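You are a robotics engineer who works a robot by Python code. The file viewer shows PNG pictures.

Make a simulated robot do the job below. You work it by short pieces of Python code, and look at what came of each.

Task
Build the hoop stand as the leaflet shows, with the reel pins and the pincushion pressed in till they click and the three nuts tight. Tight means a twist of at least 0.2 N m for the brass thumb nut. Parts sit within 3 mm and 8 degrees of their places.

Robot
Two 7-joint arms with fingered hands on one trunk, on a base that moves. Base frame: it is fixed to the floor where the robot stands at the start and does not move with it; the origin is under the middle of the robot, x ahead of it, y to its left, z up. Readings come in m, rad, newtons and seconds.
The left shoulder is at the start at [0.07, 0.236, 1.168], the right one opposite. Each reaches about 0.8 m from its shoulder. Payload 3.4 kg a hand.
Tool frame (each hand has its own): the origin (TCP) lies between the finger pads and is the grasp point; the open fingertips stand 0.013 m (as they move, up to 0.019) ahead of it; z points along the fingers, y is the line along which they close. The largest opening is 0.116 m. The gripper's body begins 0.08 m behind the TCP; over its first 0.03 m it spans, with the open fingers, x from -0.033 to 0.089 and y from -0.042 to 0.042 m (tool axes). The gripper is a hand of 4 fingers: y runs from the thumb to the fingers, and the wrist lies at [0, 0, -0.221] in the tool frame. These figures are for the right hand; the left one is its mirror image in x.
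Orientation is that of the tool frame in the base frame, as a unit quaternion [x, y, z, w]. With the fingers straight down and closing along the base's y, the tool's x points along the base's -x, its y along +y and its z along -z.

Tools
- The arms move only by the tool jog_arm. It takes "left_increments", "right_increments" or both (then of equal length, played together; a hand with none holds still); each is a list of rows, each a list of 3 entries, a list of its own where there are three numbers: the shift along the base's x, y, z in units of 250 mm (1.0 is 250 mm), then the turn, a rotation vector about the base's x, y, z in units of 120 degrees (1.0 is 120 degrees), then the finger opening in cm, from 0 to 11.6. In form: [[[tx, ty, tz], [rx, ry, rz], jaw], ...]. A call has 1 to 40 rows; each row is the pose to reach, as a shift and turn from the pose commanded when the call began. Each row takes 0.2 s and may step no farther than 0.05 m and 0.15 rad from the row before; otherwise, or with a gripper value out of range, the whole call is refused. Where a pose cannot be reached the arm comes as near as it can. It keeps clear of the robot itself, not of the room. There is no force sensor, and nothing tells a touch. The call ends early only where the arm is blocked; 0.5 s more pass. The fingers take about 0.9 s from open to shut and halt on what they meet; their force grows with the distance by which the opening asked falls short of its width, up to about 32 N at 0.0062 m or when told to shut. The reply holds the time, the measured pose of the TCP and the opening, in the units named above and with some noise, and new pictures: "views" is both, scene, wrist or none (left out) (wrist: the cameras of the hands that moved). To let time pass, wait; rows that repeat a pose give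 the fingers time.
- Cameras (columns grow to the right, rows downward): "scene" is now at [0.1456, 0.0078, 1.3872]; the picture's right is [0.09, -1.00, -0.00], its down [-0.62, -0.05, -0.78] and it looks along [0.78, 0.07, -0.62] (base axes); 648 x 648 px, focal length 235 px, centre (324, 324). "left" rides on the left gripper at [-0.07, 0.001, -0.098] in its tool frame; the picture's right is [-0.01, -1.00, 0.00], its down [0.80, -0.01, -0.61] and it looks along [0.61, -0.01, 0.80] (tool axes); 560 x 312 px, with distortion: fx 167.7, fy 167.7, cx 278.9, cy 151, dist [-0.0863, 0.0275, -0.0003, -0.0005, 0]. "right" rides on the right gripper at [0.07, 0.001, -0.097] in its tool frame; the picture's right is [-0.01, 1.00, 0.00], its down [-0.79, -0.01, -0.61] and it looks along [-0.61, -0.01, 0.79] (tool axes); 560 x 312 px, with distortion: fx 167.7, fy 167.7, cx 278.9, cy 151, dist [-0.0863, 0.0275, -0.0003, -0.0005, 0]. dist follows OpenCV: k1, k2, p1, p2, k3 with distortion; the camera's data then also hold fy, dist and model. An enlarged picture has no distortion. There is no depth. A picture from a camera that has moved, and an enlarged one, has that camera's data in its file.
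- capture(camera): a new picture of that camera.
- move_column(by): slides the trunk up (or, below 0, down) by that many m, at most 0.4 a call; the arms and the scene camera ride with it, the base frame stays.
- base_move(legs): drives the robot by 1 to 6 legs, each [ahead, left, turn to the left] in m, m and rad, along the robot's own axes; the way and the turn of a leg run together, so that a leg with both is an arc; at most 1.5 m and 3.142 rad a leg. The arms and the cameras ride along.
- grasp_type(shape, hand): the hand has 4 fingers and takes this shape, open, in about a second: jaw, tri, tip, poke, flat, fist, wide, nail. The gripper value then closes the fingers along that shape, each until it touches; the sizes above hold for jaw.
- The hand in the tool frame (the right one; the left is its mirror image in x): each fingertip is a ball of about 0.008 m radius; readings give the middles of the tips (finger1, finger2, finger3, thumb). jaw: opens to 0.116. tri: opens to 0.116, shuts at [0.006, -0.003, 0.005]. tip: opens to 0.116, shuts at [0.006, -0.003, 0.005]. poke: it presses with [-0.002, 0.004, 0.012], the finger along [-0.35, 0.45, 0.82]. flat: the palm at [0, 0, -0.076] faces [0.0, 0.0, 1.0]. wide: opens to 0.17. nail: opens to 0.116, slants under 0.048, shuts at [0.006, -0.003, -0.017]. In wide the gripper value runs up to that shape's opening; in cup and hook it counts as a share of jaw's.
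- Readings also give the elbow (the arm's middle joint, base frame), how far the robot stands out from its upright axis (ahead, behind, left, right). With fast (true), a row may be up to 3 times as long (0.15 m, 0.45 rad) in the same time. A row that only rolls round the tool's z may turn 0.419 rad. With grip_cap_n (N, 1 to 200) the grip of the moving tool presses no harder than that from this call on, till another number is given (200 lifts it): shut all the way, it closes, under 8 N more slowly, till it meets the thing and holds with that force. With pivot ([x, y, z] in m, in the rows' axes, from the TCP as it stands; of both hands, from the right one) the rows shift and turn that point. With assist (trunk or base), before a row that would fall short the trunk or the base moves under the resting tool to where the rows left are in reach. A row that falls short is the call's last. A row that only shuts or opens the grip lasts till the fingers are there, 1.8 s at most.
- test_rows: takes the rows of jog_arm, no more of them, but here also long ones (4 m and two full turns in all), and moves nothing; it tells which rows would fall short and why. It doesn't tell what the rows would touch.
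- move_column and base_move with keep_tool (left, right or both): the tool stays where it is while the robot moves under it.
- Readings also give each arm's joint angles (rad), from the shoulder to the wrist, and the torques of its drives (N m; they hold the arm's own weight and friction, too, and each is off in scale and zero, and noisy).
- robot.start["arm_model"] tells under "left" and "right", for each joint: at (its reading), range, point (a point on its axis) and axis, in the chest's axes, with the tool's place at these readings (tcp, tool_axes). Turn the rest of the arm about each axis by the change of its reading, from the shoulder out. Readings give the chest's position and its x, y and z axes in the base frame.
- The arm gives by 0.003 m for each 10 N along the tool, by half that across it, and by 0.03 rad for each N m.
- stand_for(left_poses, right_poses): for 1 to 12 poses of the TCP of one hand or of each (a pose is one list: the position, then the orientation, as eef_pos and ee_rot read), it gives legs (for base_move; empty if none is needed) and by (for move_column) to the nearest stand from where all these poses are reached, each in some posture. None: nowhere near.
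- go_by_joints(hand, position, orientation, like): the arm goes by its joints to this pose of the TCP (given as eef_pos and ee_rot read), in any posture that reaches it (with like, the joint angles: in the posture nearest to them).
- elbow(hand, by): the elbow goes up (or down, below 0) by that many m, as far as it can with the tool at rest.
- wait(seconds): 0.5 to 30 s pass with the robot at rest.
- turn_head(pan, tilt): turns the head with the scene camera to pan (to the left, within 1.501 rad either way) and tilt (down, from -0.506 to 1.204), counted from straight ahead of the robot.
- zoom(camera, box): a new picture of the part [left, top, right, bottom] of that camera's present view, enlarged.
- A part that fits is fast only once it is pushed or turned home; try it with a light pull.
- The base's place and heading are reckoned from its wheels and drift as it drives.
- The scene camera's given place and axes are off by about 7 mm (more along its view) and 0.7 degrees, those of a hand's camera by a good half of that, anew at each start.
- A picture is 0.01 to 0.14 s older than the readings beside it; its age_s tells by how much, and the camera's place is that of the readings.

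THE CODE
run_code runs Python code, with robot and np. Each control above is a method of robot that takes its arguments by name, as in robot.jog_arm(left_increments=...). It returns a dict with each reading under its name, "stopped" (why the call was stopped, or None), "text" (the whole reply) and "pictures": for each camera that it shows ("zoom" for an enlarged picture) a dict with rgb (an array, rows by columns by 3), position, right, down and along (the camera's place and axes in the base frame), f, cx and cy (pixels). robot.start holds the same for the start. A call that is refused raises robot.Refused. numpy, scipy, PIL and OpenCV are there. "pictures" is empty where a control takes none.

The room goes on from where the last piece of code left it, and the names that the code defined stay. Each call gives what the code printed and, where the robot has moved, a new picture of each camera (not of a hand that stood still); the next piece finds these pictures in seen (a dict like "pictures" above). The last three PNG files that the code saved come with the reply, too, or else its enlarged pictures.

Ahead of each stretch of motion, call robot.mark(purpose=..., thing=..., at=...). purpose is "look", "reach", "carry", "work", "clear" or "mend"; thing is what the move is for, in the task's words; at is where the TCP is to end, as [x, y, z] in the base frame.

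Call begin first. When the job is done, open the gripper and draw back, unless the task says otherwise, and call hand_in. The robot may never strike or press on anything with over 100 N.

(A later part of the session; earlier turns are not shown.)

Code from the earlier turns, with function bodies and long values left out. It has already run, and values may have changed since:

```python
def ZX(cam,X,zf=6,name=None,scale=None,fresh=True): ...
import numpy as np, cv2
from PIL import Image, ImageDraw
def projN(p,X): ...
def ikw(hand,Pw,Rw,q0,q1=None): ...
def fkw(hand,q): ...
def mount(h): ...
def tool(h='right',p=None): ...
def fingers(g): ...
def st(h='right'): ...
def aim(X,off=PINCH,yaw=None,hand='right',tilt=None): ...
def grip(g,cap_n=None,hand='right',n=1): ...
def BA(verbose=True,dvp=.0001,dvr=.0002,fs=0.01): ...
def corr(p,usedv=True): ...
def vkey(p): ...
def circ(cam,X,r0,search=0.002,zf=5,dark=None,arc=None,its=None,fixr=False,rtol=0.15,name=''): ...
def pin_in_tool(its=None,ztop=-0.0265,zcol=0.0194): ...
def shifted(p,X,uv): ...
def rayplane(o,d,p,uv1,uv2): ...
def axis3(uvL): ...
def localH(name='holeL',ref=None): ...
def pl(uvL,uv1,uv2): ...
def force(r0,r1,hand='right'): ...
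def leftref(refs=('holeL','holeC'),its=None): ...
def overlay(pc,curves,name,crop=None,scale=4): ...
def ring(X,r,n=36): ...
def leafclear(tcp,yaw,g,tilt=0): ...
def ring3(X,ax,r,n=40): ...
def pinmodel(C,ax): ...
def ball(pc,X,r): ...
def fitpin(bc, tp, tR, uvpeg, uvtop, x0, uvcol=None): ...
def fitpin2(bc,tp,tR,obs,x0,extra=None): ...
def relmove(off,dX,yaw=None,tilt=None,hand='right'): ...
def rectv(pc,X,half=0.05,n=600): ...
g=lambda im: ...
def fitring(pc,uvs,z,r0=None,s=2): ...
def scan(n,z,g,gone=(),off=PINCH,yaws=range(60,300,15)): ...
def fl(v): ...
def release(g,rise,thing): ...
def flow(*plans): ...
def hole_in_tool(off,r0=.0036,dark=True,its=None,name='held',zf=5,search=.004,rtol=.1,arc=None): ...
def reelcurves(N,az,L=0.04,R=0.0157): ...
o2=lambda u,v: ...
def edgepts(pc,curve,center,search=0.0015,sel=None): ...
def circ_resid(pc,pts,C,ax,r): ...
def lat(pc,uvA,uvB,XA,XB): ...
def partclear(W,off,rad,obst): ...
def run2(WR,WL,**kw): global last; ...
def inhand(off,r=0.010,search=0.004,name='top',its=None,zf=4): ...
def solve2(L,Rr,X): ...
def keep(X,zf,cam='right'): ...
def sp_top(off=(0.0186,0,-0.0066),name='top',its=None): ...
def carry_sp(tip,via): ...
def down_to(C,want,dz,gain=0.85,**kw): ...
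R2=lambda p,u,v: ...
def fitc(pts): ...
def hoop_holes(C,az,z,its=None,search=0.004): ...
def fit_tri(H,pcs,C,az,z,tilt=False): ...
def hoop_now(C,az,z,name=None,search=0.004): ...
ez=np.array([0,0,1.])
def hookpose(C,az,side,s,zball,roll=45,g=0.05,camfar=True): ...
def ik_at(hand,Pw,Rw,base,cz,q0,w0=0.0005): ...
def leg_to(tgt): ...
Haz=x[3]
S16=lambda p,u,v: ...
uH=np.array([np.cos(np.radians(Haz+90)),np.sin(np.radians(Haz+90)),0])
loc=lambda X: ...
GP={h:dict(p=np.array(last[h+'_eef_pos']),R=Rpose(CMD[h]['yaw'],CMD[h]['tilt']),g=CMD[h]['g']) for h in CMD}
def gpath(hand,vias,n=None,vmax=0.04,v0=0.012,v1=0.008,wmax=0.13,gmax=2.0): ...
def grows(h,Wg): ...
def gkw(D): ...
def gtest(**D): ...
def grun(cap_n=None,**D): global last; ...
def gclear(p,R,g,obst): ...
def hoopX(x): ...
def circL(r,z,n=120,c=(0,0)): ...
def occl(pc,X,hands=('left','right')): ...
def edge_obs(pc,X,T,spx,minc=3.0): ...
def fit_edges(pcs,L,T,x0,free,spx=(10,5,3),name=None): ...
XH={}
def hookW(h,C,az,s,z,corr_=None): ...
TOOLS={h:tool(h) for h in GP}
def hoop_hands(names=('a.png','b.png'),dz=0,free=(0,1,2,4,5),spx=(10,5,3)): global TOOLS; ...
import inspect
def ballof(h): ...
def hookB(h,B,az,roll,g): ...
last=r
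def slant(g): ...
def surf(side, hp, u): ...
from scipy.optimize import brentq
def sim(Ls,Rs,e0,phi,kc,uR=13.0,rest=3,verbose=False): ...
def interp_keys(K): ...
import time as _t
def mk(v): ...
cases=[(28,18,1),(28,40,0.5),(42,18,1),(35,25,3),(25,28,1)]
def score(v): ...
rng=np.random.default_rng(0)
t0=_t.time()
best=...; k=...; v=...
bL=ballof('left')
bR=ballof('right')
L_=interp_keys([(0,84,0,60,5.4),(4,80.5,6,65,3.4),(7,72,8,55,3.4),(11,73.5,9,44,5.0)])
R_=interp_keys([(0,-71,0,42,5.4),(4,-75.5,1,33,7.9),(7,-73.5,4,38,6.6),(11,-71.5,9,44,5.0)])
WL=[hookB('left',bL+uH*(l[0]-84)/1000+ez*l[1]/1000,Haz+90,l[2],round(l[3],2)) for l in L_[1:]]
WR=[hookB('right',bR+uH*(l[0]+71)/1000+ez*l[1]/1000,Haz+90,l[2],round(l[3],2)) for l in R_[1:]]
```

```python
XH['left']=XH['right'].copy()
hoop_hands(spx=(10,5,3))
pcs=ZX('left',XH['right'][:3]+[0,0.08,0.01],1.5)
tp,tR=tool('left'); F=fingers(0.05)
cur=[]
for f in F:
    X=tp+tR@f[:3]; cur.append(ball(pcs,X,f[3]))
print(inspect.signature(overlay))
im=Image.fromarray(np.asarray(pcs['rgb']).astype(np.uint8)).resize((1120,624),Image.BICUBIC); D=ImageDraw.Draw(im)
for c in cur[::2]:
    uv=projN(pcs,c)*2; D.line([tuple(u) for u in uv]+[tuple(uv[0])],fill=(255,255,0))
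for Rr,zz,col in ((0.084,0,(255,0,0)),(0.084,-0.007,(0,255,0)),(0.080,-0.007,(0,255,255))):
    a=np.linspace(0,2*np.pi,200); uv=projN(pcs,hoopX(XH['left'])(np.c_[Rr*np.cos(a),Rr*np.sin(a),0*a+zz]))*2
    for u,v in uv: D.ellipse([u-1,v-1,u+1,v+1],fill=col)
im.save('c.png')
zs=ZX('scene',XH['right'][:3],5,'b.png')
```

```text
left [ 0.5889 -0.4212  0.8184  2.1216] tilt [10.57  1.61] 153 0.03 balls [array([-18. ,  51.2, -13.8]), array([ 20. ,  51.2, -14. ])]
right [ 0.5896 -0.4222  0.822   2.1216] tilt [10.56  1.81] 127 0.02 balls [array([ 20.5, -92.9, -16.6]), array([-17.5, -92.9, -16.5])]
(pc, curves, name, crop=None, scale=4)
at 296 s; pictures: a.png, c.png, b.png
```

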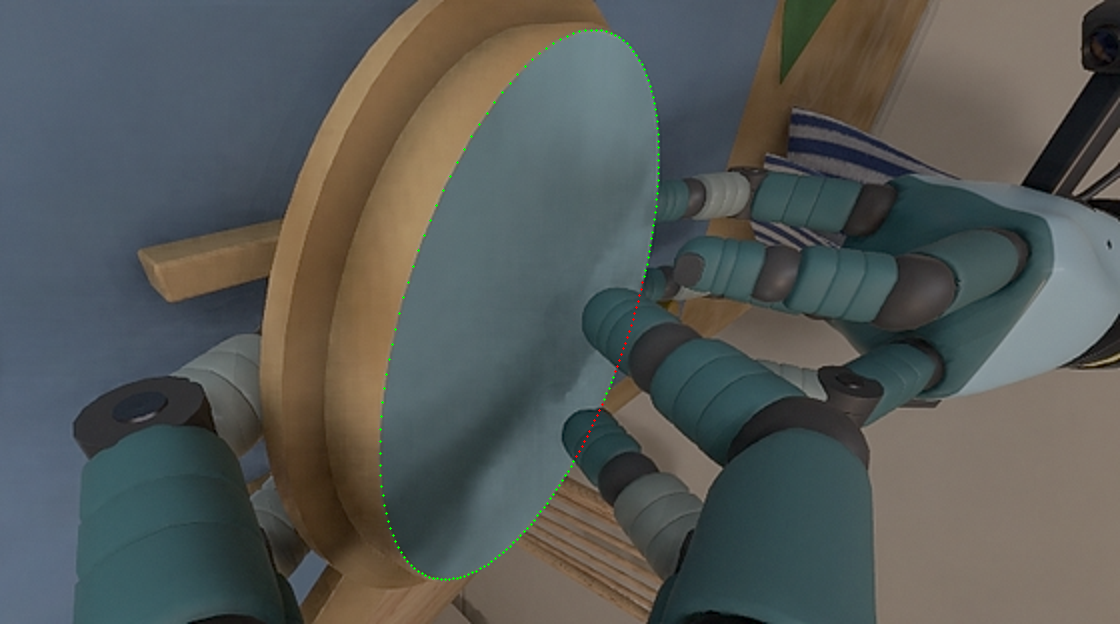

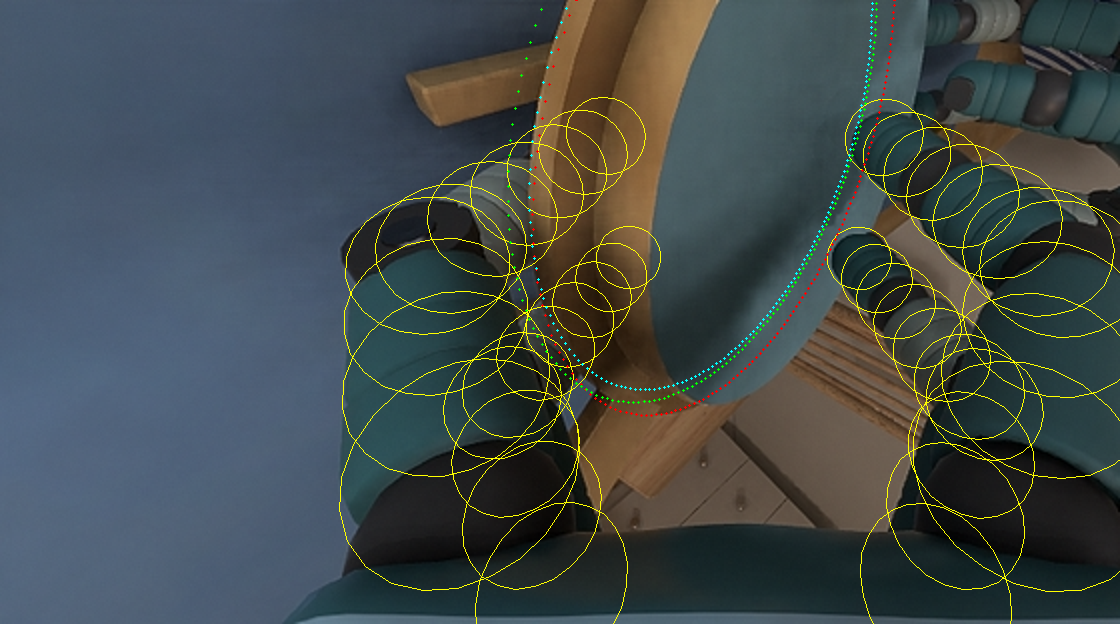

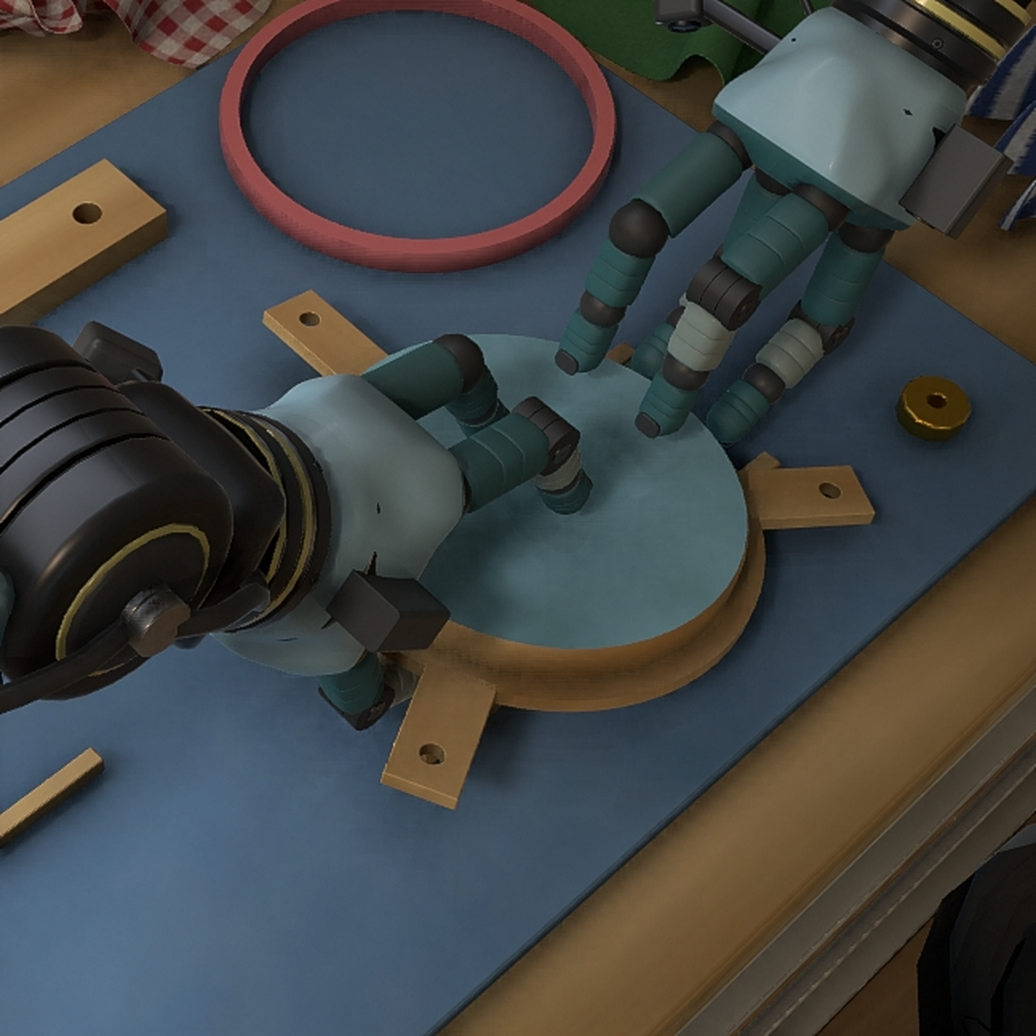

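```python
def keys(K,n):
    K=np.array(K,float); return np.array([[np.interp(t,K[:,0],K[:,k]) for k in range(1,K.shape[1])] for t in range(n+1)])
# y (mm, abs), z (mm, abs), roll
KR=keys([(0,-513.5,806.8,44),(3,-509,795.8,39),(4,-504.5,795.3,38),(8,-492.5,795.3,43),(11,-482.5,796.5,50),(15,-471.5,807,52)],15)
gR=[5,5.4,5.8,6.2,6.2,6.2,5.8,5.8,5.4,5.4,5.0,5.0,5.0,5.0,4.6,4.6]
KL=keys([(0,-371.5,805.9,44),(8,-371.5,804.5,44),(11,-374.5,805,50),(15,-377.5,808,56)],15)
gL=[5]*10+[4.6]*3+[4.2]*3
def prof(side,y,z,roll,g,uc):
    r=np.radians(roll); yo=np.array([side*np.cos(r),-np.sin(r)]); zt=np.array([-side*np.sin(r),-np.cos(r)]); b=np.array([y,z])
    k=b+yo*((44+(g*10-30)*.3)-(g*5+8))+zt*(-46); d=(k-b)/np.linalg.norm(k-b); nn=np.array([-side*d[1],side*d[0]])
    return b,d,nn,b+d*uc+nn*8.7,b-yo*(g*10+16),np.degrees(np.arctan2(d[1],abs(d[0])))
for uc in (41,49):
  print('uc',uc)
  for t in range(4,16):
    bl,dl,nl,cl_,il,sl_=prof(1,*KL[t],gL[t],uc); br,dr,nr,_,ir,sr_=prof(-1,*KR[t],gR[t],uc)
    def PR(u):
        if u>=0: return br+dr*u+nr*8.2
        a=np.radians(sr_)-u/8.2; return br+8.2*np.array([np.sin(a),np.cos(a)])
    u0=-8.2*np.radians(62-sr_)
    if np.linalg.norm(cl_-PR(u0))>=157:
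        ER=PR(u0); uu=brentq(lambda u:np.linalg.norm(bl+dl*u+nl*8.7-ER)-157,0,80); EL=bl+dl*uu+nl*8.7; ur=u0
    else: ur=brentq(lambda u:np.linalg.norm(cl_-PR(u))-157,u0,80); ER=PR(ur); EL=cl_; uu=uc
    d=(EL-ER)/157; n=np.array([-d[1],d[0]])
    print(t,'uL %.0f uR %.1f slopes %.0f %.0f tilt %.1f gapL %.1f gapR %.1f inner %.0f'%(uu,ur,sl_,sr_,np.degrees(np.arcsin(d[1])),(il-ER)@n-28.5,(ir-ER)@n-28.5,np.linalg.norm(il-ir)))
bL=ballof('left'); bR=ballof('right'); print(bL,bR)
def ballcmd(b0,y0,k,dz=0): 
    b=b0+uH*(k[0]-y0)/1000; b[2]=k[1]/1000+dz; return b
WL=[hookB('left',ballcmd(bL,-371.5,KL[t],0.0005),Haz+90,KL[t][2],gL[t]) for t in range(1,16)]
WR=[hookB('right',ballcmd(bR,-513.5,KR[t],-0.0002),Haz+90,KR[t][2],gR[t]) for t in range(1,16)]
gtest(left=WL,right=WR)
```

```text
uc 41
4 uL 36 uR -4.0 slopes 26 34 tilt 10.8 gapL 7.8 gapR 4.7 inner 25
5 uL 39 uR -4.1 slopes 26 33 tilt 11.2 gapL 7.6 gapR 5.8 inner 23
6 uL 41 uR -2.3 slopes 26 31 tilt 10.9 gapL 6.5 gapR 3.7 inner 24
7 uL 41 uR 1.8 slopes 26 30 tilt 9.9 gapL 5.3 gapR 3.1 inner 22
8 uL 41 uR 5.2 slopes 26 28 tilt 9.2 gapL 4.4 gapR 0.7 inner 23
9 uL 41 uR 9.1 slopes 24 25 tilt 8.1 gapL 5.5 gapR 2.0 inner 23
10 uL 41 uR 12.2 slopes 21 22 tilt 7.0 gapL 4.1 gapR 1.4 inner 27
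11 uL 41 uR 15.8 slopes 19 20 tilt 6.2 gapL 5.5 gapR 2.9 inner 26
12 uL 41 uR 19.2 slopes 17 19 tilt 4.8 gapL 5.7 gapR 3.5 inner 24
13 uL 41 uR 22.2 slopes 15 19 tilt 3.2 gapL 2.9 gapR 4.5 inner 25
14 uL 41 uR 25.1 slopes 13 17 tilt 2.0 gapL 3.2 gapR 2.5 inner 25
15 uL 41 uR 28.3 slopes 12 17 tilt 0.7 gapL 3.5 gapR 3.5 inner 23
uc 49
4 uL 36 uR -4.0 slopes 26 34 tilt 10.8 gapL 7.8 gapR 4.7 inner 25
5 uL 39 uR -4.1 slopes 26 33 tilt 11.2 gapL 7.6 gapR 5.8 inner 23
6 uL 42 uR -4.4 slopes 26 31 tilt 11.7 gapL 7.4 gapR 4.9 inner 24
7 uL 45 uR -4.6 slopes 26 30 tilt 12.1 gapL 7.2 gapR 5.9 inner 22
8 uL 48 uR -4.9 slopes 26 28 tilt 12.5 gapL 7.1 gapR 4.8 inner 23
9 uL 49 uR -0.3 slopes 24 25 tilt 10.8 gapL 7.3 gapR 4.8 inner 23
10 uL 49 uR 3.2 slopes 21 22 tilt 9.3 gapL 5.4 gapR 3.8 inner 27
11 uL 49 uR 7.0 slopes 19 20 tilt 8.2 gapL 6.6 gapR 4.9 inner 26
12 uL 49 uR 10.5 slopes 17 19 tilt 6.7 gapL 6.6 gapR 5.2 inner 24
13 uL 49 uR 13.7 slopes 15 19 tilt 5.0 gapL 3.6 gapR 6.0 inner 25
14 uL 49 uR 16.8 slopes 13 17 tilt 3.6 gapL 3.8 gapR 3.8 inner 25
15 uL 49 uR 20.0 slopes 12 17 tilt 2.2 gapL 3.9 gapR 4.6 inner 23
[ 0.5905 -0.3696  0.8067] [ 0.594  -0.5132  0.8066]
every row is in reach
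left fingertips at the last pose, as now bent (base frame): [[0.608, -0.373, 0.805], [0.57, -0.375, 0.805], [0.572, -0.412, 0.86], [0.61, -0.409, 0.861]]
right fingertips at the last pose, as now bent (base frame): [[0.612, -0.472, 0.806], [0.574, -0.474, 0.806], [0.572, -0.434, 0.857], [0.609, -0.432, 0.857]]
at 296 s; pictures: scene
```

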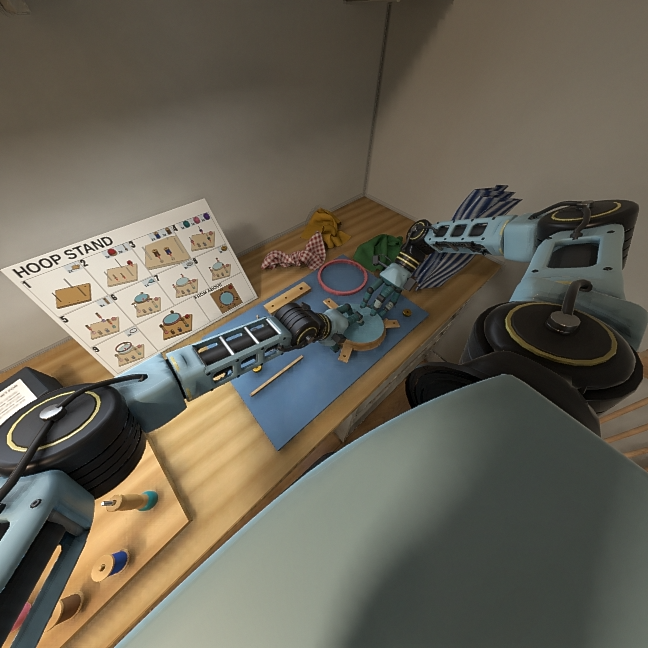

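```python
robot.mark(purpose='reach',thing='hoop',at=[float(v) for v in WR[9][0]])
r0=last
grun(left=WL[:10],right=WR[:10])
print(force(r0,last,'left'),force(r0,last,'right'))
print(last['left_fingertips'],last['right_fingertips'])
for h in XH: XH[h][4]=np.radians(8.5)
hoop_hands(dz=[0,0.008,0.002],spx=(20,10,5,3))
```

```text
t=298.2 left cmd=[ 0.5912 -0.3886  0.8317] err mm=[-2.9  0.2  1.3] mrad=[-0.  6.  1.] w=0.047 q=[1.248, -0.298, -1.88, 1.164, -1.798, 0.421, 0.024] elbow=[0.5463, 0.0635, 1.0791] tq=[9.75, -2.64, 6.55, 0.63, 0.03, -0.57, -0.15]
t=298.2 right cmd=[ 0.5923 -0.4671  0.8237] err mm=[ 0.9  0.  -0. ] mrad=[-4.  0. -1.] w=0.0507 q=[1.285, 1.496, -1.895, 1.408, -0.618, 1.272, -2.122] elbow=[0.3496, -0.5736, 1.1447] tq=[5.58, 2.91, 5.08, -0.44, 0.13, 0.09, 0.05]
[-0.2  0.8  1.2] [-0.1 -0.2 -1.9]
[[-0.019, 0.0315, 0.0048], [0.0186, 0.0311, 0.0052], [0.0188, -0.0319, 0.005], [-0.0192, -0.0322, 0.0038]] [[0.0193, 0.0326, 0.0054], [-0.0193, 0.0332, 0.0052], [-0.0198, -0.034, 0.0044], [0.0179, -0.0338, 0.0044]]
left [ 0.5928 -0.3987  0.8258  2.1216] tilt [13.64  2.37] 82 0.33 balls [array([-23.3,  30.1, -22. ]), array([ 14.7,  30.1, -22.3])]
right [ 0.5885 -0.4036  0.8318  2.1216] tilt [18.24  3.09] 124 0.16 balls [array([ 21.2, -83.6, -37.3]), array([-16.8, -83.6, -37.3])]
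at 298 s; pictures: scene, right, left, a.png, b.png
```

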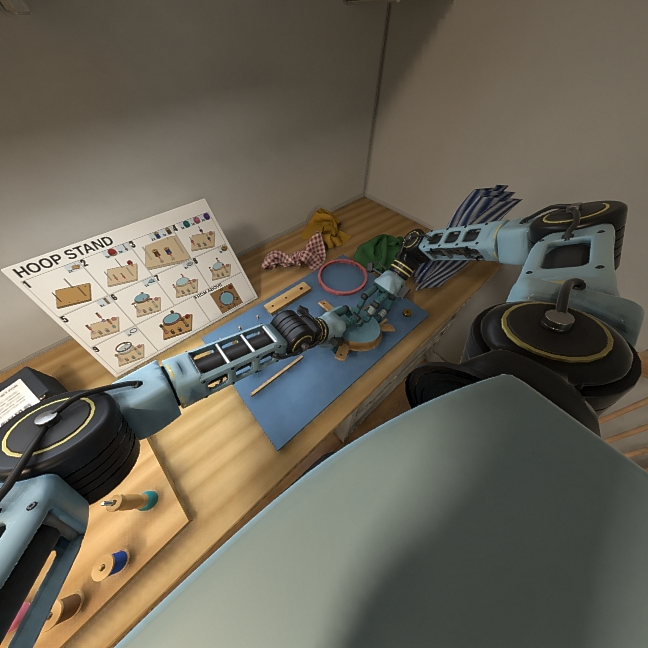

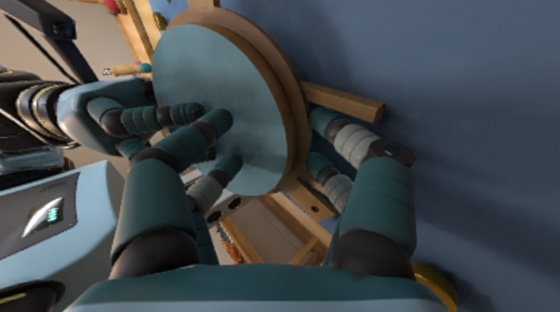

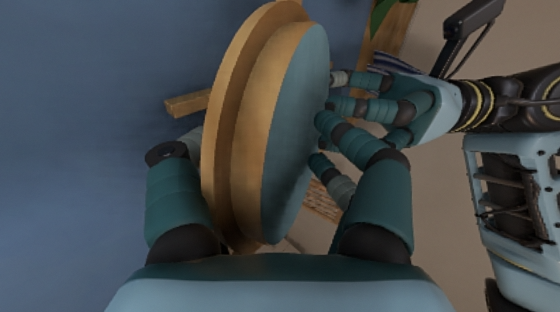

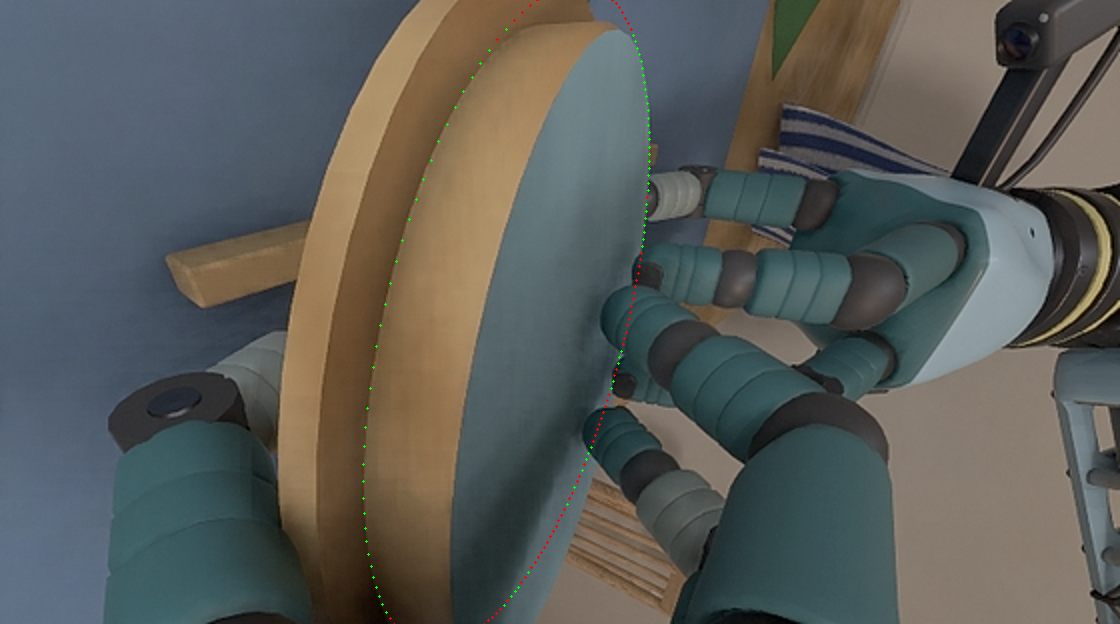

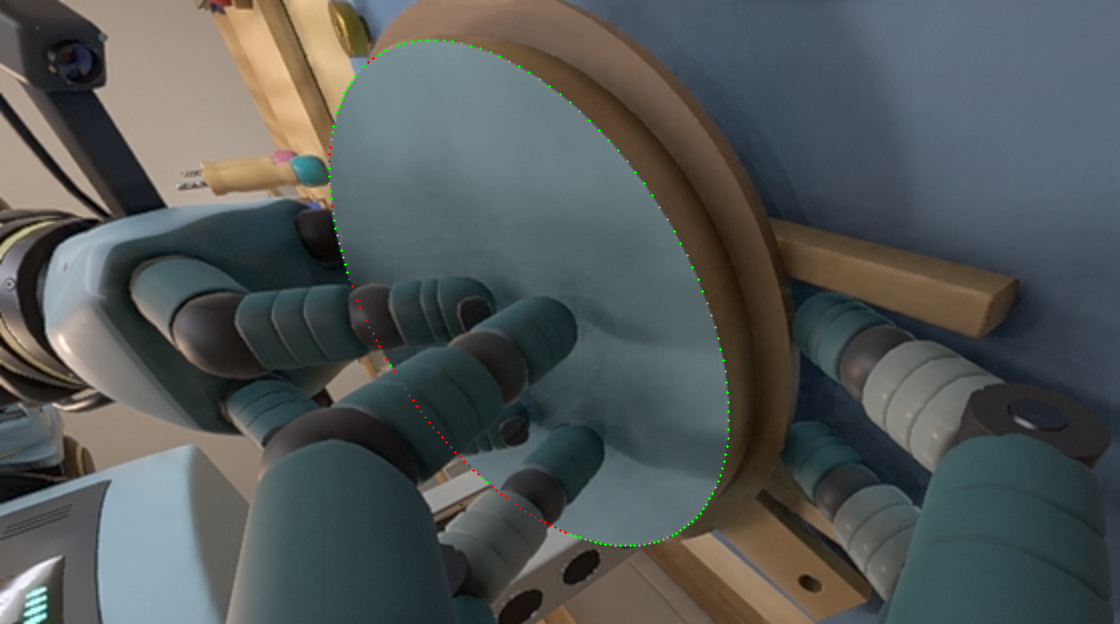

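```python
XH['left']=XH['right'].copy()
hoop_hands(spx=(10,5,3))
TB={}
for h in GP:
    tp,tR=TOOLS[h]; g=GP[h]['g']; TB[h]=tp+tR@np.array([0,g/200+0.008,0.005]); print(h,TB[h],ballof(h),np.degrees(np.arccos(-tR[2,2])))
# flange radius from the right camera
pcs=corr(ZX('right',XH['right'][:3]+[0.0,-0.075,-0.025],3))
im=Image.fromarray(np.asarray(pcs['rgb']).astype(np.uint8)).point(lambda v:int(255*(v/255)**0.6)).resize((1120,624),Image.BICUBIC); D=ImageDraw.Draw(im)
for Rr,zz,col in ((0.084,0,(255,0,0)),(0.084,-0.007,(0,255,0)),(0.081,-0.006,(0,255,255)),(0.081,0,(255,255,0))):
    a=np.linspace(np.pi,2*np.pi,100); uv=projN(pcs,hoopX(XH['right'])(np.c_[Rr*np.cos(a),Rr*np.sin(a),0*a+zz]))*2
    for u,v in uv: D.ellipse([u-1,v-1,u+1,v+1],fill=col)
tp,tR=TOOLS['right']
for f in np.array(last['right_fingertips'])[:2]:
    uv=projN(pcs,ball(pcs,tp+tR@f,0.008))*2; D.line([tuple(u) for u in uv]+[tuple(uv[0])],fill=(255,255,255))
im.save('c.png')
zs=ZX('scene',XH['right'][:3],5,'b.png')
```

```text
left [ 0.5869 -0.4022  0.8309  2.1216] tilt [18.18  3.17] 114 0.05 balls [array([-17.3,  33.3, -27.1]), array([ 20.7,  33.4, -27.4])]
right [ 0.5885 -0.4037  0.8318  2.1216] tilt [18.24  3.06] 123 0.14 balls [array([ 21.2, -83.5, -37.3]), array([-16.8, -83.5, -37.3])]
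left [ 0.5875 -0.3715  0.8066] [ 0.5906 -0.3716  0.8053] 48.002390730119934
right [ 0.5938 -0.4857  0.796 ] [ 0.5929 -0.4856  0.7959] 47.45788531124882
at 298 s; pictures: a.png, c.png, b.png
```

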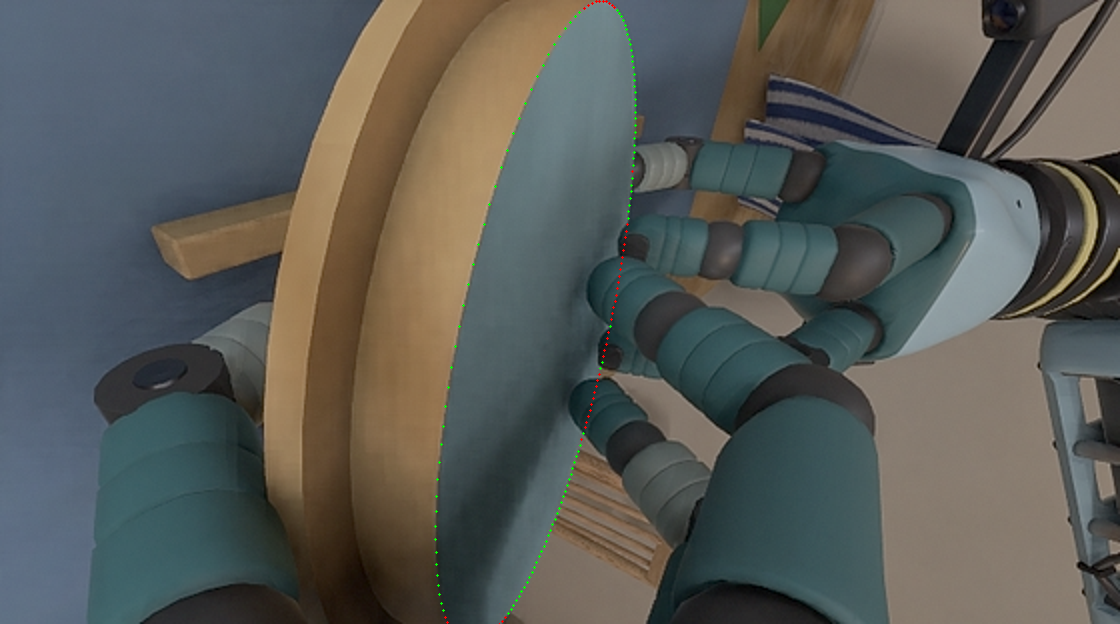

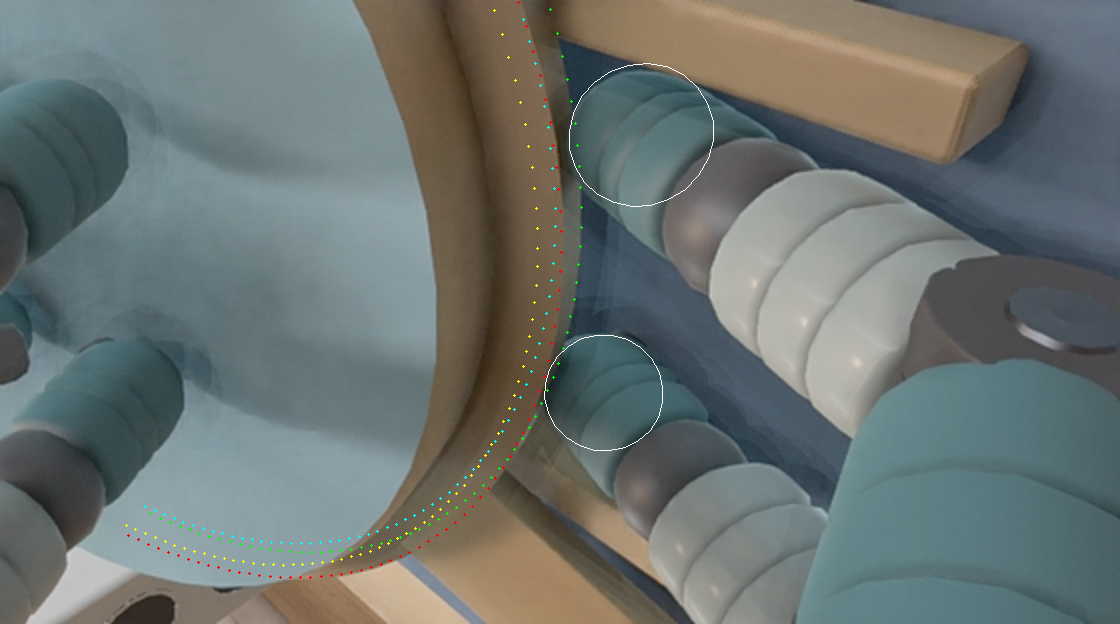

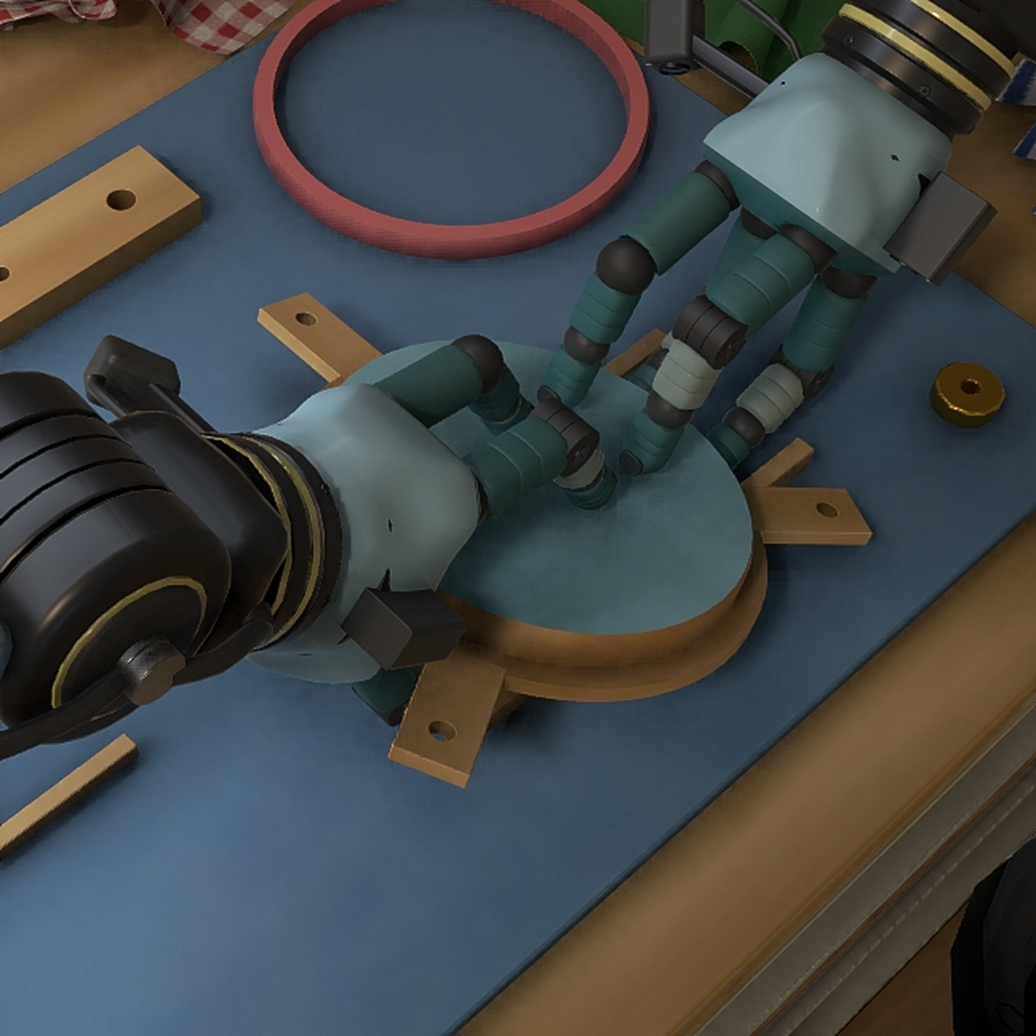

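```python
A2=163.6
def hand2(side,y,z,roll,g):
    r=np.radians(roll); yo=np.array([side*np.cos(r),-np.sin(r)]); zt=np.array([-side*np.sin(r),-np.cos(r)]); b=np.array([y,z]); o=b-yo*(g*5+8)-zt*5
    W=lambda a,c:o+yo*a+zt*c
    k=W(44+(g*10-30)*.3,-41); bs=W(26,-78)
    d=(k-b)/np.linalg.norm(k-b); n=np.array([-side*d[1],side*d[0]]); d2=(bs-k)/np.linalg.norm(bs-k); n2=np.array([-side*d2[1],side*d2[0]])
    p1=b+n*8; p2=k+n2*6; t=np.linalg.solve(np.c_[d,-d2],p2-p1); cr=p1+d*t[0]
    sl=np.degrees(np.arctan2(d[1],side*d[0])); sl2=np.degrees(np.arctan2(d2[1],side*d2[0]))
    def S(u):
        if u>t[0]: return cr+d2*(u-t[0]),sl2
        if u>=0: return p1+d*u,sl
        a=np.radians(sl)-u/8; return b+8*np.array([-side*np.sin(a),np.cos(a)]),np.degrees(a)
    return dict(S=S,uc=t[0],inner=b-yo*(g*10+16),sl=sl,kn=k,wrist=W(0,-221))
def state(l,r,uL=None,uR=None):
    L=hand2(1,*l); R=hand2(-1,*r); D=lambda a,b:np.linalg.norm(L['S'](a)[0]-R['S'](b)[0])-A2
    if uL is None: uL=brentq(lambda u:D(u,uR),-5,90)
    else: 
        uL=L['uc']+uL; lo=-8*np.radians(89-R['sl'])
        if D(uL,lo)>0: return 'right not reached'
        uR=brentq(lambda u:D(uL,u),lo,90)
    (EL,sL),(ER,sR)=L['S'](uL),R['S'](uR); d=(EL-ER)/A2; n=np.array([-d[1],d[0]]); tau=np.arcsin(d[1])
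    return 'uL-uc %.1f uR %.1f slopes %.0f %.0f tilt %.1f elev %.0f gaps %.1f %.1f inner %.0f knuckle z %.0f %.0f wristR %s'%(uL-L['uc'],uR,sL,sR,np.degrees(tau),np.degrees(np.arctan(1/np.tan(np.radians(sL))+2*np.tan(tau))),(L['inner']-ER)@n-28.5,(R['inner']-ER)@n-28.5,np.linalg.norm(L['inner']-R['inner']),L['kn'][1],R['kn'][1],R['wrist'].round())
l0=(-371.5,806.6,48,4.6); r0_=(-486.5,795.5,47.5,5.0)
uR0=-8*np.radians(60-hand2(-1,*r0_)['sl']); print(uR0,hand2(1,*l0)['uc'],state(l0,r0_,uR=uR0))
LL=[l0,(-368,805,48,4.6),(-362,803,48,5.0),(-356,801,48,5.0),(-351,800,48,5.4),(-348,800,48,5.4)]
RR=[r0_,(-483.3,796,51,4.6),(-477.5,798.5,54.5,4.2),(-472.5,801.5,58,3.8),(-468,804,61,3.4),(-465.5,806,64,3.0)]
for l,r in zip(LL,RR): print(state(l,r,uR=uR0),'|',state(l,r,uL=0))
```

```text
-5.275440447447203 47.86392733263951 uL-uc 19.9 uR -5.3 slopes 74 60 tilt 18.0 elev 43 gaps 1.4 2.3 inner 30 knuckle z 824 814 wristR [-631.  973.]
uL-uc 19.9 uR -5.3 slopes 74 60 tilt 18.0 elev 43 gaps 1.4 2.3 inner 30 knuckle z 824 814 wristR [-631.  973.] | uL-uc 0.0 uR 8.4 slopes 21 22 tilt 8.8 elev 71 gaps 5.6 1.6 inner 30 knuckle z 824 814 wristR [-631.  973.]
uL-uc 20.2 uR -5.3 slopes 74 56 tilt 17.2 elev 42 gaps -0.1 3.6 inner 35 knuckle z 823 811 wristR [-639.  962.] | uL-uc 0.0 uR 7.5 slopes 21 18 tilt 8.3 elev 71 gaps 4.9 3.1 inner 35 knuckle z 823 811 wristR [-639.  962.]
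uL-uc 23.7 uR -5.3 slopes 75 51 tilt 16.8 elev 41 gaps -0.9 4.0 inner 38 knuckle z 821 810 wristR [-645.  953.] | uL-uc 0.0 uR 7.8 slopes 22 13 tilt 7.0 elev 70 gaps 5.7 4.1 inner 38 knuckle z 821 810 wristR [-645.  953.]
uL-uc 24.0 uR -5.3 slopes 75 47 tilt 14.9 elev 39 gaps -4.0 4.6 inner 44 knuckle z 819 809 wristR [-650.  944.] | uL-uc 0.0 uR 6.5 slopes 22 9 tilt 5.5 elev 70 gaps 3.6 5.0 inner 44 knuckle z 819 809 wristR [-650.  944.]
uL-uc 26.4 uR -5.3 slopes 76 43 tilt 14.6 elev 37 gaps -4.0 3.4 inner 46 knuckle z 819 809 wristR [-654.  935.] | uL-uc 0.0 uR 6.3 slopes 23 5 tilt 4.5 elev 69 gaps 4.8 4.2 inner 46 knuckle z 819 809 wristR [-654.  935.]
uL-uc 25.7 uR -5.3 slopes 76 39 tilt 13.5 elev 36 gaps -5.1 2.1 inner 51 knuckle z 819 807 wristR [-659.  926.] | uL-uc 0.0 uR 5.4 slopes 23 1 tilt 4.0 elev 69 gaps 4.0 2.9 inner 51 knuckle z 819 807 wristR [-659.  926.]
at 298 s; pictures: none, as the robot has not moved
```

```python
RR=[r0_,(-486.8,795.3,45,5.4),(-486.8,795.2,43,5.8),(-485.5,795.5,46.5,5.35),(-482,797,50,4.9),(-478,799,53.5,4.45),(-474,801.5,57,4.0),(-470.5,804,60.5,3.55),(-468,806,64,3.1)]
Lz=[806.6,803.5,800.5,800,799.5,799.5,799.5,799.5,799.5]; Lg=[4.6,4.6,5.0,5.0,5.0,5.0,5.4,5.4,5.4]; Lr=[48,48,48,48,48,48,48,48,49]; want=[20,13,6,8,9.5,11,12,13,14]
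e0=28
LL=[]
for i,r in enumerate(RR):
    sl=hand2(-1,*r)['sl']; uR_=-8*np.radians(90-e0-hand2(-1,*RR[min(i,2)])['sl'])
    y=brentq(lambda y:np.linalg.norm((lambda L:L['S'](L['uc']+want[i])[0])(hand2(1,y,Lz[i],Lr[i],Lg[i]))-hand2(-1,*r)['S'](uR_)[0])-A2,-420,-300)
    LL.append((y,Lz[i],Lr[i],Lg[i])); print(np.round(LL[-1],1),state(LL[-1],r,uR=uR_),'|',state(LL[-1],r,uL=0))
def toW(h,seq,b0,dz=0): return [hookB(h,np.r_[(b0+uH*(k[0]-seq[0][0])/1000)[:2],k[1]/1000+dz],Haz+90,k[2],k[3]) for k in seq[1:]]
bL=ballof('left'); bR=ballof('right')
WL=toW('left',LL,bL,-0.0013); WR=toW('right',RR,bR,0)
gtest(left=WL,right=WR)
```

```text
[-371.5  806.6   48.     4.6] uL-uc 20.0 uR -5.6 slopes 74 62 tilt 18.2 elev 44 gaps 1.5 2.5 inner 30 knuckle z 824 814 wristR [-631.  973.] | uL-uc 0.0 uR 8.5 slopes 21 22 tilt 8.8 elev 71 gaps 5.6 1.6 inner 30 knuckle z 824 814 wristR [-631.  973.]
[-367.   803.5   48.     4.6] uL-uc 13.0 uR -5.1 slopes 74 62 tilt 14.7 elev 39 gaps 2.3 5.0 inner 29 knuckle z 821 816 wristR [-622.  980.] | uL-uc 0.0 uR 4.1 slopes 21 26 tilt 8.3 elev 71 gaps 4.9 4.4 inner 29 knuckle z 821 816 wristR [-622.  980.]
[-362.1  800.5   48.     5. ] uL-uc 6.0 uR -4.7 slopes 75 62 tilt 11.4 elev 34 gaps 6.6 8.0 inner 27 knuckle z 819 818 wristR [-614.  986.] | uL-uc 0.0 uR -0.2 slopes 22 30 tilt 8.2 elev 70 gaps 7.5 7.4 inner 27 knuckle z 819 818 wristR [-614.  986.]
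[-361.8  800.    48.     5. ] uL-uc 8.0 uR -4.7 slopes 75 57 tilt 11.6 elev 34 gaps 5.1 8.4 inner 32 knuckle z 818 815 wristR [-626.  976.] | uL-uc 0.0 uR 0.5 slopes 22 24 tilt 7.7 elev 70 gaps 6.8 8.0 inner 32 knuckle z 818 815 wristR [-626.  976.]
[-358.8  799.5   48.     5. ] uL-uc 9.5 uR -4.7 slopes 75 53 tilt 11.2 elev 34 gaps 3.2 8.7 inner 37 knuckle z 818 813 wristR [-634.  967.] | uL-uc 0.0 uR 0.7 slopes 22 19 tilt 6.9 elev 70 gaps 5.6 8.4 inner 37 knuckle z 818 813 wristR [-634.  967.]
[-355.4  799.5   48.     5. ] uL-uc 11.0 uR -4.7 slopes 75 49 tilt 10.9 elev 33 gaps 1.3 8.4 inner 42 knuckle z 818 812 wristR [-642.  958.] | uL-uc 0.0 uR 1.0 slopes 22 15 tilt 6.2 elev 70 gaps 4.5 8.2 inner 42 knuckle z 818 812 wristR [-642.  958.]
[-350.9  799.5   48.     5.4] uL-uc 12.0 uR -4.7 slopes 76 44 tilt 10.4 elev 31 gaps 2.3 7.6 inner 46 knuckle z 818 811 wristR [-648.  948.] | uL-uc 0.0 uR 0.7 slopes 23 11 tilt 5.4 elev 69 gaps 6.2 7.5 inner 46 knuckle z 818 811 wristR [-648.  948.]
[-347.7  799.5   48.     5.4] uL-uc 13.0 uR -4.7 slopes 76 40 tilt 9.7 elev 30 gaps 0.4 6.2 inner 51 knuckle z 818 809 wristR [-655.  938.] | uL-uc 0.0 uR 0.7 slopes 23 6 tilt 4.6 elev 69 gaps 4.9 6.2 inner 51 knuckle z 818 809 wristR [-655.  938.]
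[-346.3  799.5   49.     5.4] uL-uc 14.0 uR -4.7 slopes 75 35 tilt 8.9 elev 30 gaps -0.2 4.3 inner 55 knuckle z 817 807 wristR [-661.  926.] | uL-uc 0.0 uR 0.8 slopes 22 2 tilt 3.6 elev 69 gaps 4.9 4.3 inner 55 knuckle z 817 807 wristR [-661.  926.]
every row is in reach
left fingertips at the last pose, as now bent (base frame): [[0.607, -0.349, 0.801], [0.569, -0.35, 0.802], [0.571, -0.392, 0.849], [0.609, -0.389, 0.85]]
right fingertips at the last pose, as now bent (base frame): [[0.612, -0.471, 0.797], [0.574, -0.472, 0.797], [0.573, -0.443, 0.857], [0.61, -0.441, 0.858]]
at 298 s; pictures: scene
```

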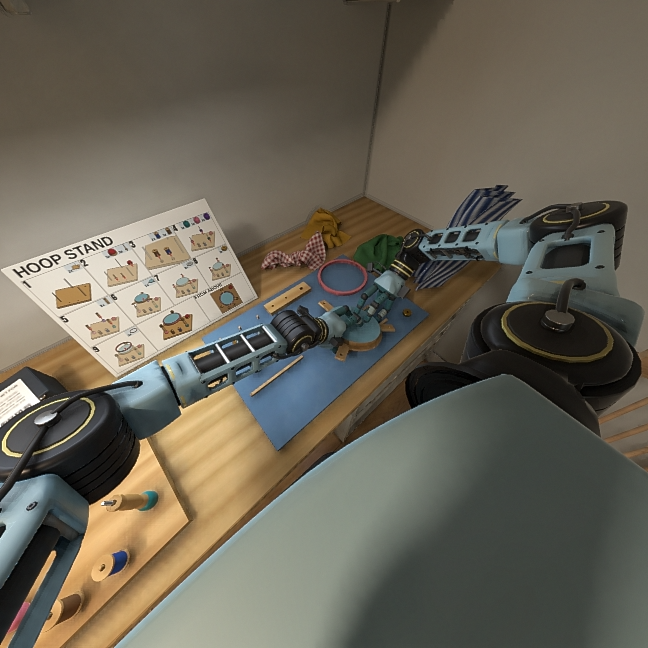

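```python
Lg=[4.6,4.6,5.0,5.0,5.4,5.4,5.4,5.8,5.8]; Lr=[48,48,48,48,48,48,49,50,52]; want=[20,14,9,12,14,16,18,20,23]
LL=[]
for i,r in enumerate(RR):
    uR_=-8*np.radians(90-e0-hand2(-1,*RR[min(i,2)])['sl'])
    y=brentq(lambda y:np.linalg.norm((lambda L:L['S'](L['uc']+want[i])[0])(hand2(1,y,Lz[i],Lr[i],Lg[i]))-hand2(-1,*r)['S'](uR_)[0])-A2,-420,-300)
    LL.append((y,Lz[i],Lr[i],Lg[i])); print(np.round(LL[-1],1),state(LL[-1],r,uR=uR_)[:75],'|',state(LL[-1],r,uL=0)[:75])
WL=toW('left',LL,bL,-0.0013); WR=toW('right',RR,bR,0)
robot.mark(purpose='reach',thing='hoop',at=[float(v) for v in WR[-1][0]])
r0=last
grun(left=WL,right=WR)
print(force(r0,last,'left'),force(r0,last,'right'))
print(last['left_fingertips'],last['right_fingertips'])
for h in XH: XH[h][:3]=[0.589,-0.390,0.826]; XH[h][4:]=np.radians([5,0])
hoop_hands(spx=(25,12,6,3))
```

```text
[-371.5  806.6   48.     4.6] uL-uc 20.0 uR -5.6 slopes 74 62 tilt 18.2 elev 44 gaps 1.5 2.5 inner 30 knu | uL-uc 0.0 uR 8.5 slopes 21 22 tilt 8.8 elev 71 gaps 5.6 1.6 inner 30 knuckl
[-367.5  803.5   48.     4.6] uL-uc 14.0 uR -5.1 slopes 74 62 tilt 15.0 elev 40 gaps 2.0 4.7 inner 29 knu | uL-uc 0.0 uR 4.7 slopes 21 26 tilt 8.2 elev 71 gaps 4.8 4.1 inner 29 knuckl
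[-363.5  800.5   48.     5. ] uL-uc 9.0 uR -4.7 slopes 75 62 tilt 12.4 elev 35 gaps 5.4 7.0 inner 25 knuc | uL-uc 0.0 uR 1.6 slopes 22 28 tilt 7.9 elev 70 gaps 7.1 6.7 inner 25 knuckl
[-363.7  800.    48.     5. ] uL-uc 12.0 uR -4.7 slopes 75 57 tilt 13.0 elev 36 gaps 3.5 7.2 inner 30 knu | uL-uc 0.0 uR 2.7 slopes 22 24 tilt 7.4 elev 70 gaps 6.3 7.1 inner 30 knuckl
[-360.   799.5   48.     5.4] uL-uc 14.0 uR -4.7 slopes 76 53 tilt 13.0 elev 35 gaps 4.5 7.4 inner 34 knu | uL-uc 0.0 uR 2.8 slopes 23 19 tilt 6.9 elev 69 gaps 8.2 7.5 inner 34 knuckl
[-356.8  799.5   48.     5.4] uL-uc 16.0 uR -4.7 slopes 76 49 tilt 12.8 elev 35 gaps 2.4 7.1 inner 39 knu | uL-uc 0.0 uR 3.1 slopes 23 15 tilt 6.1 elev 69 gaps 7.2 7.4 inner 39 knuckl
[-354.   799.5   49.     5.4] uL-uc 18.0 uR -4.7 slopes 75 44 tilt 12.2 elev 35 gaps 1.1 6.5 inner 44 knu | uL-uc 0.0 uR 3.6 slopes 22 11 tilt 5.0 elev 70 gaps 7.0 7.0 inner 44 knuckl
[-350.9  799.5   50.     5.8] uL-uc 20.0 uR -4.7 slopes 76 40 tilt 11.8 elev 34 gaps 2.9 5.2 inner 47 knu | uL-uc 0.0 uR 3.8 slopes 21 6 tilt 4.1 elev 70 gaps 9.8 5.8 inner 47 knuckle
[-351.1  799.5   52.     5.8] uL-uc 23.0 uR -4.7 slopes 74 35 tilt 11.4 elev 35 gaps 2.7 3.4 inner 52 knu | uL-uc 0.0 uR 5.1 slopes 19 2 tilt 3.0 elev 71 gaps 11.1 4.2 inner 52 knuckl
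t=300.5 left cmd=[ 0.5905 -0.37    0.8304] err mm=[-0.8 -1.9  0.7] mrad=[1. 5. 2.] w=0.0581 q=[1.248, -0.201, -1.904, 1.281, -1.918, 0.326, 0.127] elbow=[0.5552, 0.0881, 1.0749] tq=[10.32, -2.03, 6.52, 1.09, -0.04, -0.63, -0.17]
t=300.5 right cmd=[ 0.592  -0.4613  0.8293] err mm=[ 1. -0. -1.] mrad=[-2. -2.  4.] w=0.029 q=[1.222, 1.335, -2.019, 1.126, -0.248, 1.504, -2.375] elbow=[0.3904, -0.5595, 1.1258] tq=[7.09, 2.92, 4.04, -1.35, 0.59, 0.54, -0.02]
[-0.6  3.1  2.5] [-0.2 -1.7  3.5]
[[-0.02, 0.0367, 0.0048], [0.0192, 0.0366, 0.0038], [0.0186, -0.0373, 0.0049], [-0.0185, -0.0367, 0.0048]] [[0.0193, 0.0243, 0.0054], [-0.0188, 0.0231, 0.0043], [-0.0188, -0.0223, 0.0049], [0.0188, -0.0233, 0.0055]]
left [ 0.5872 -0.3864  0.8224  2.1216] tilt [9.19 4.9 ] 81 0.9 balls [array([-16.1,  32. , -21.8]), array([ 21.9,  32.1, -21.9])]
right [ 0.5883 -0.3918  0.8332  2.1216] tilt [16.61  3.49] 109 0.32 balls [array([ 21.2, -80.4, -38.5]), array([-16.8, -80.6, -38.6])]
at 300 s; pictures: scene, right, left, a.png, b.png
```

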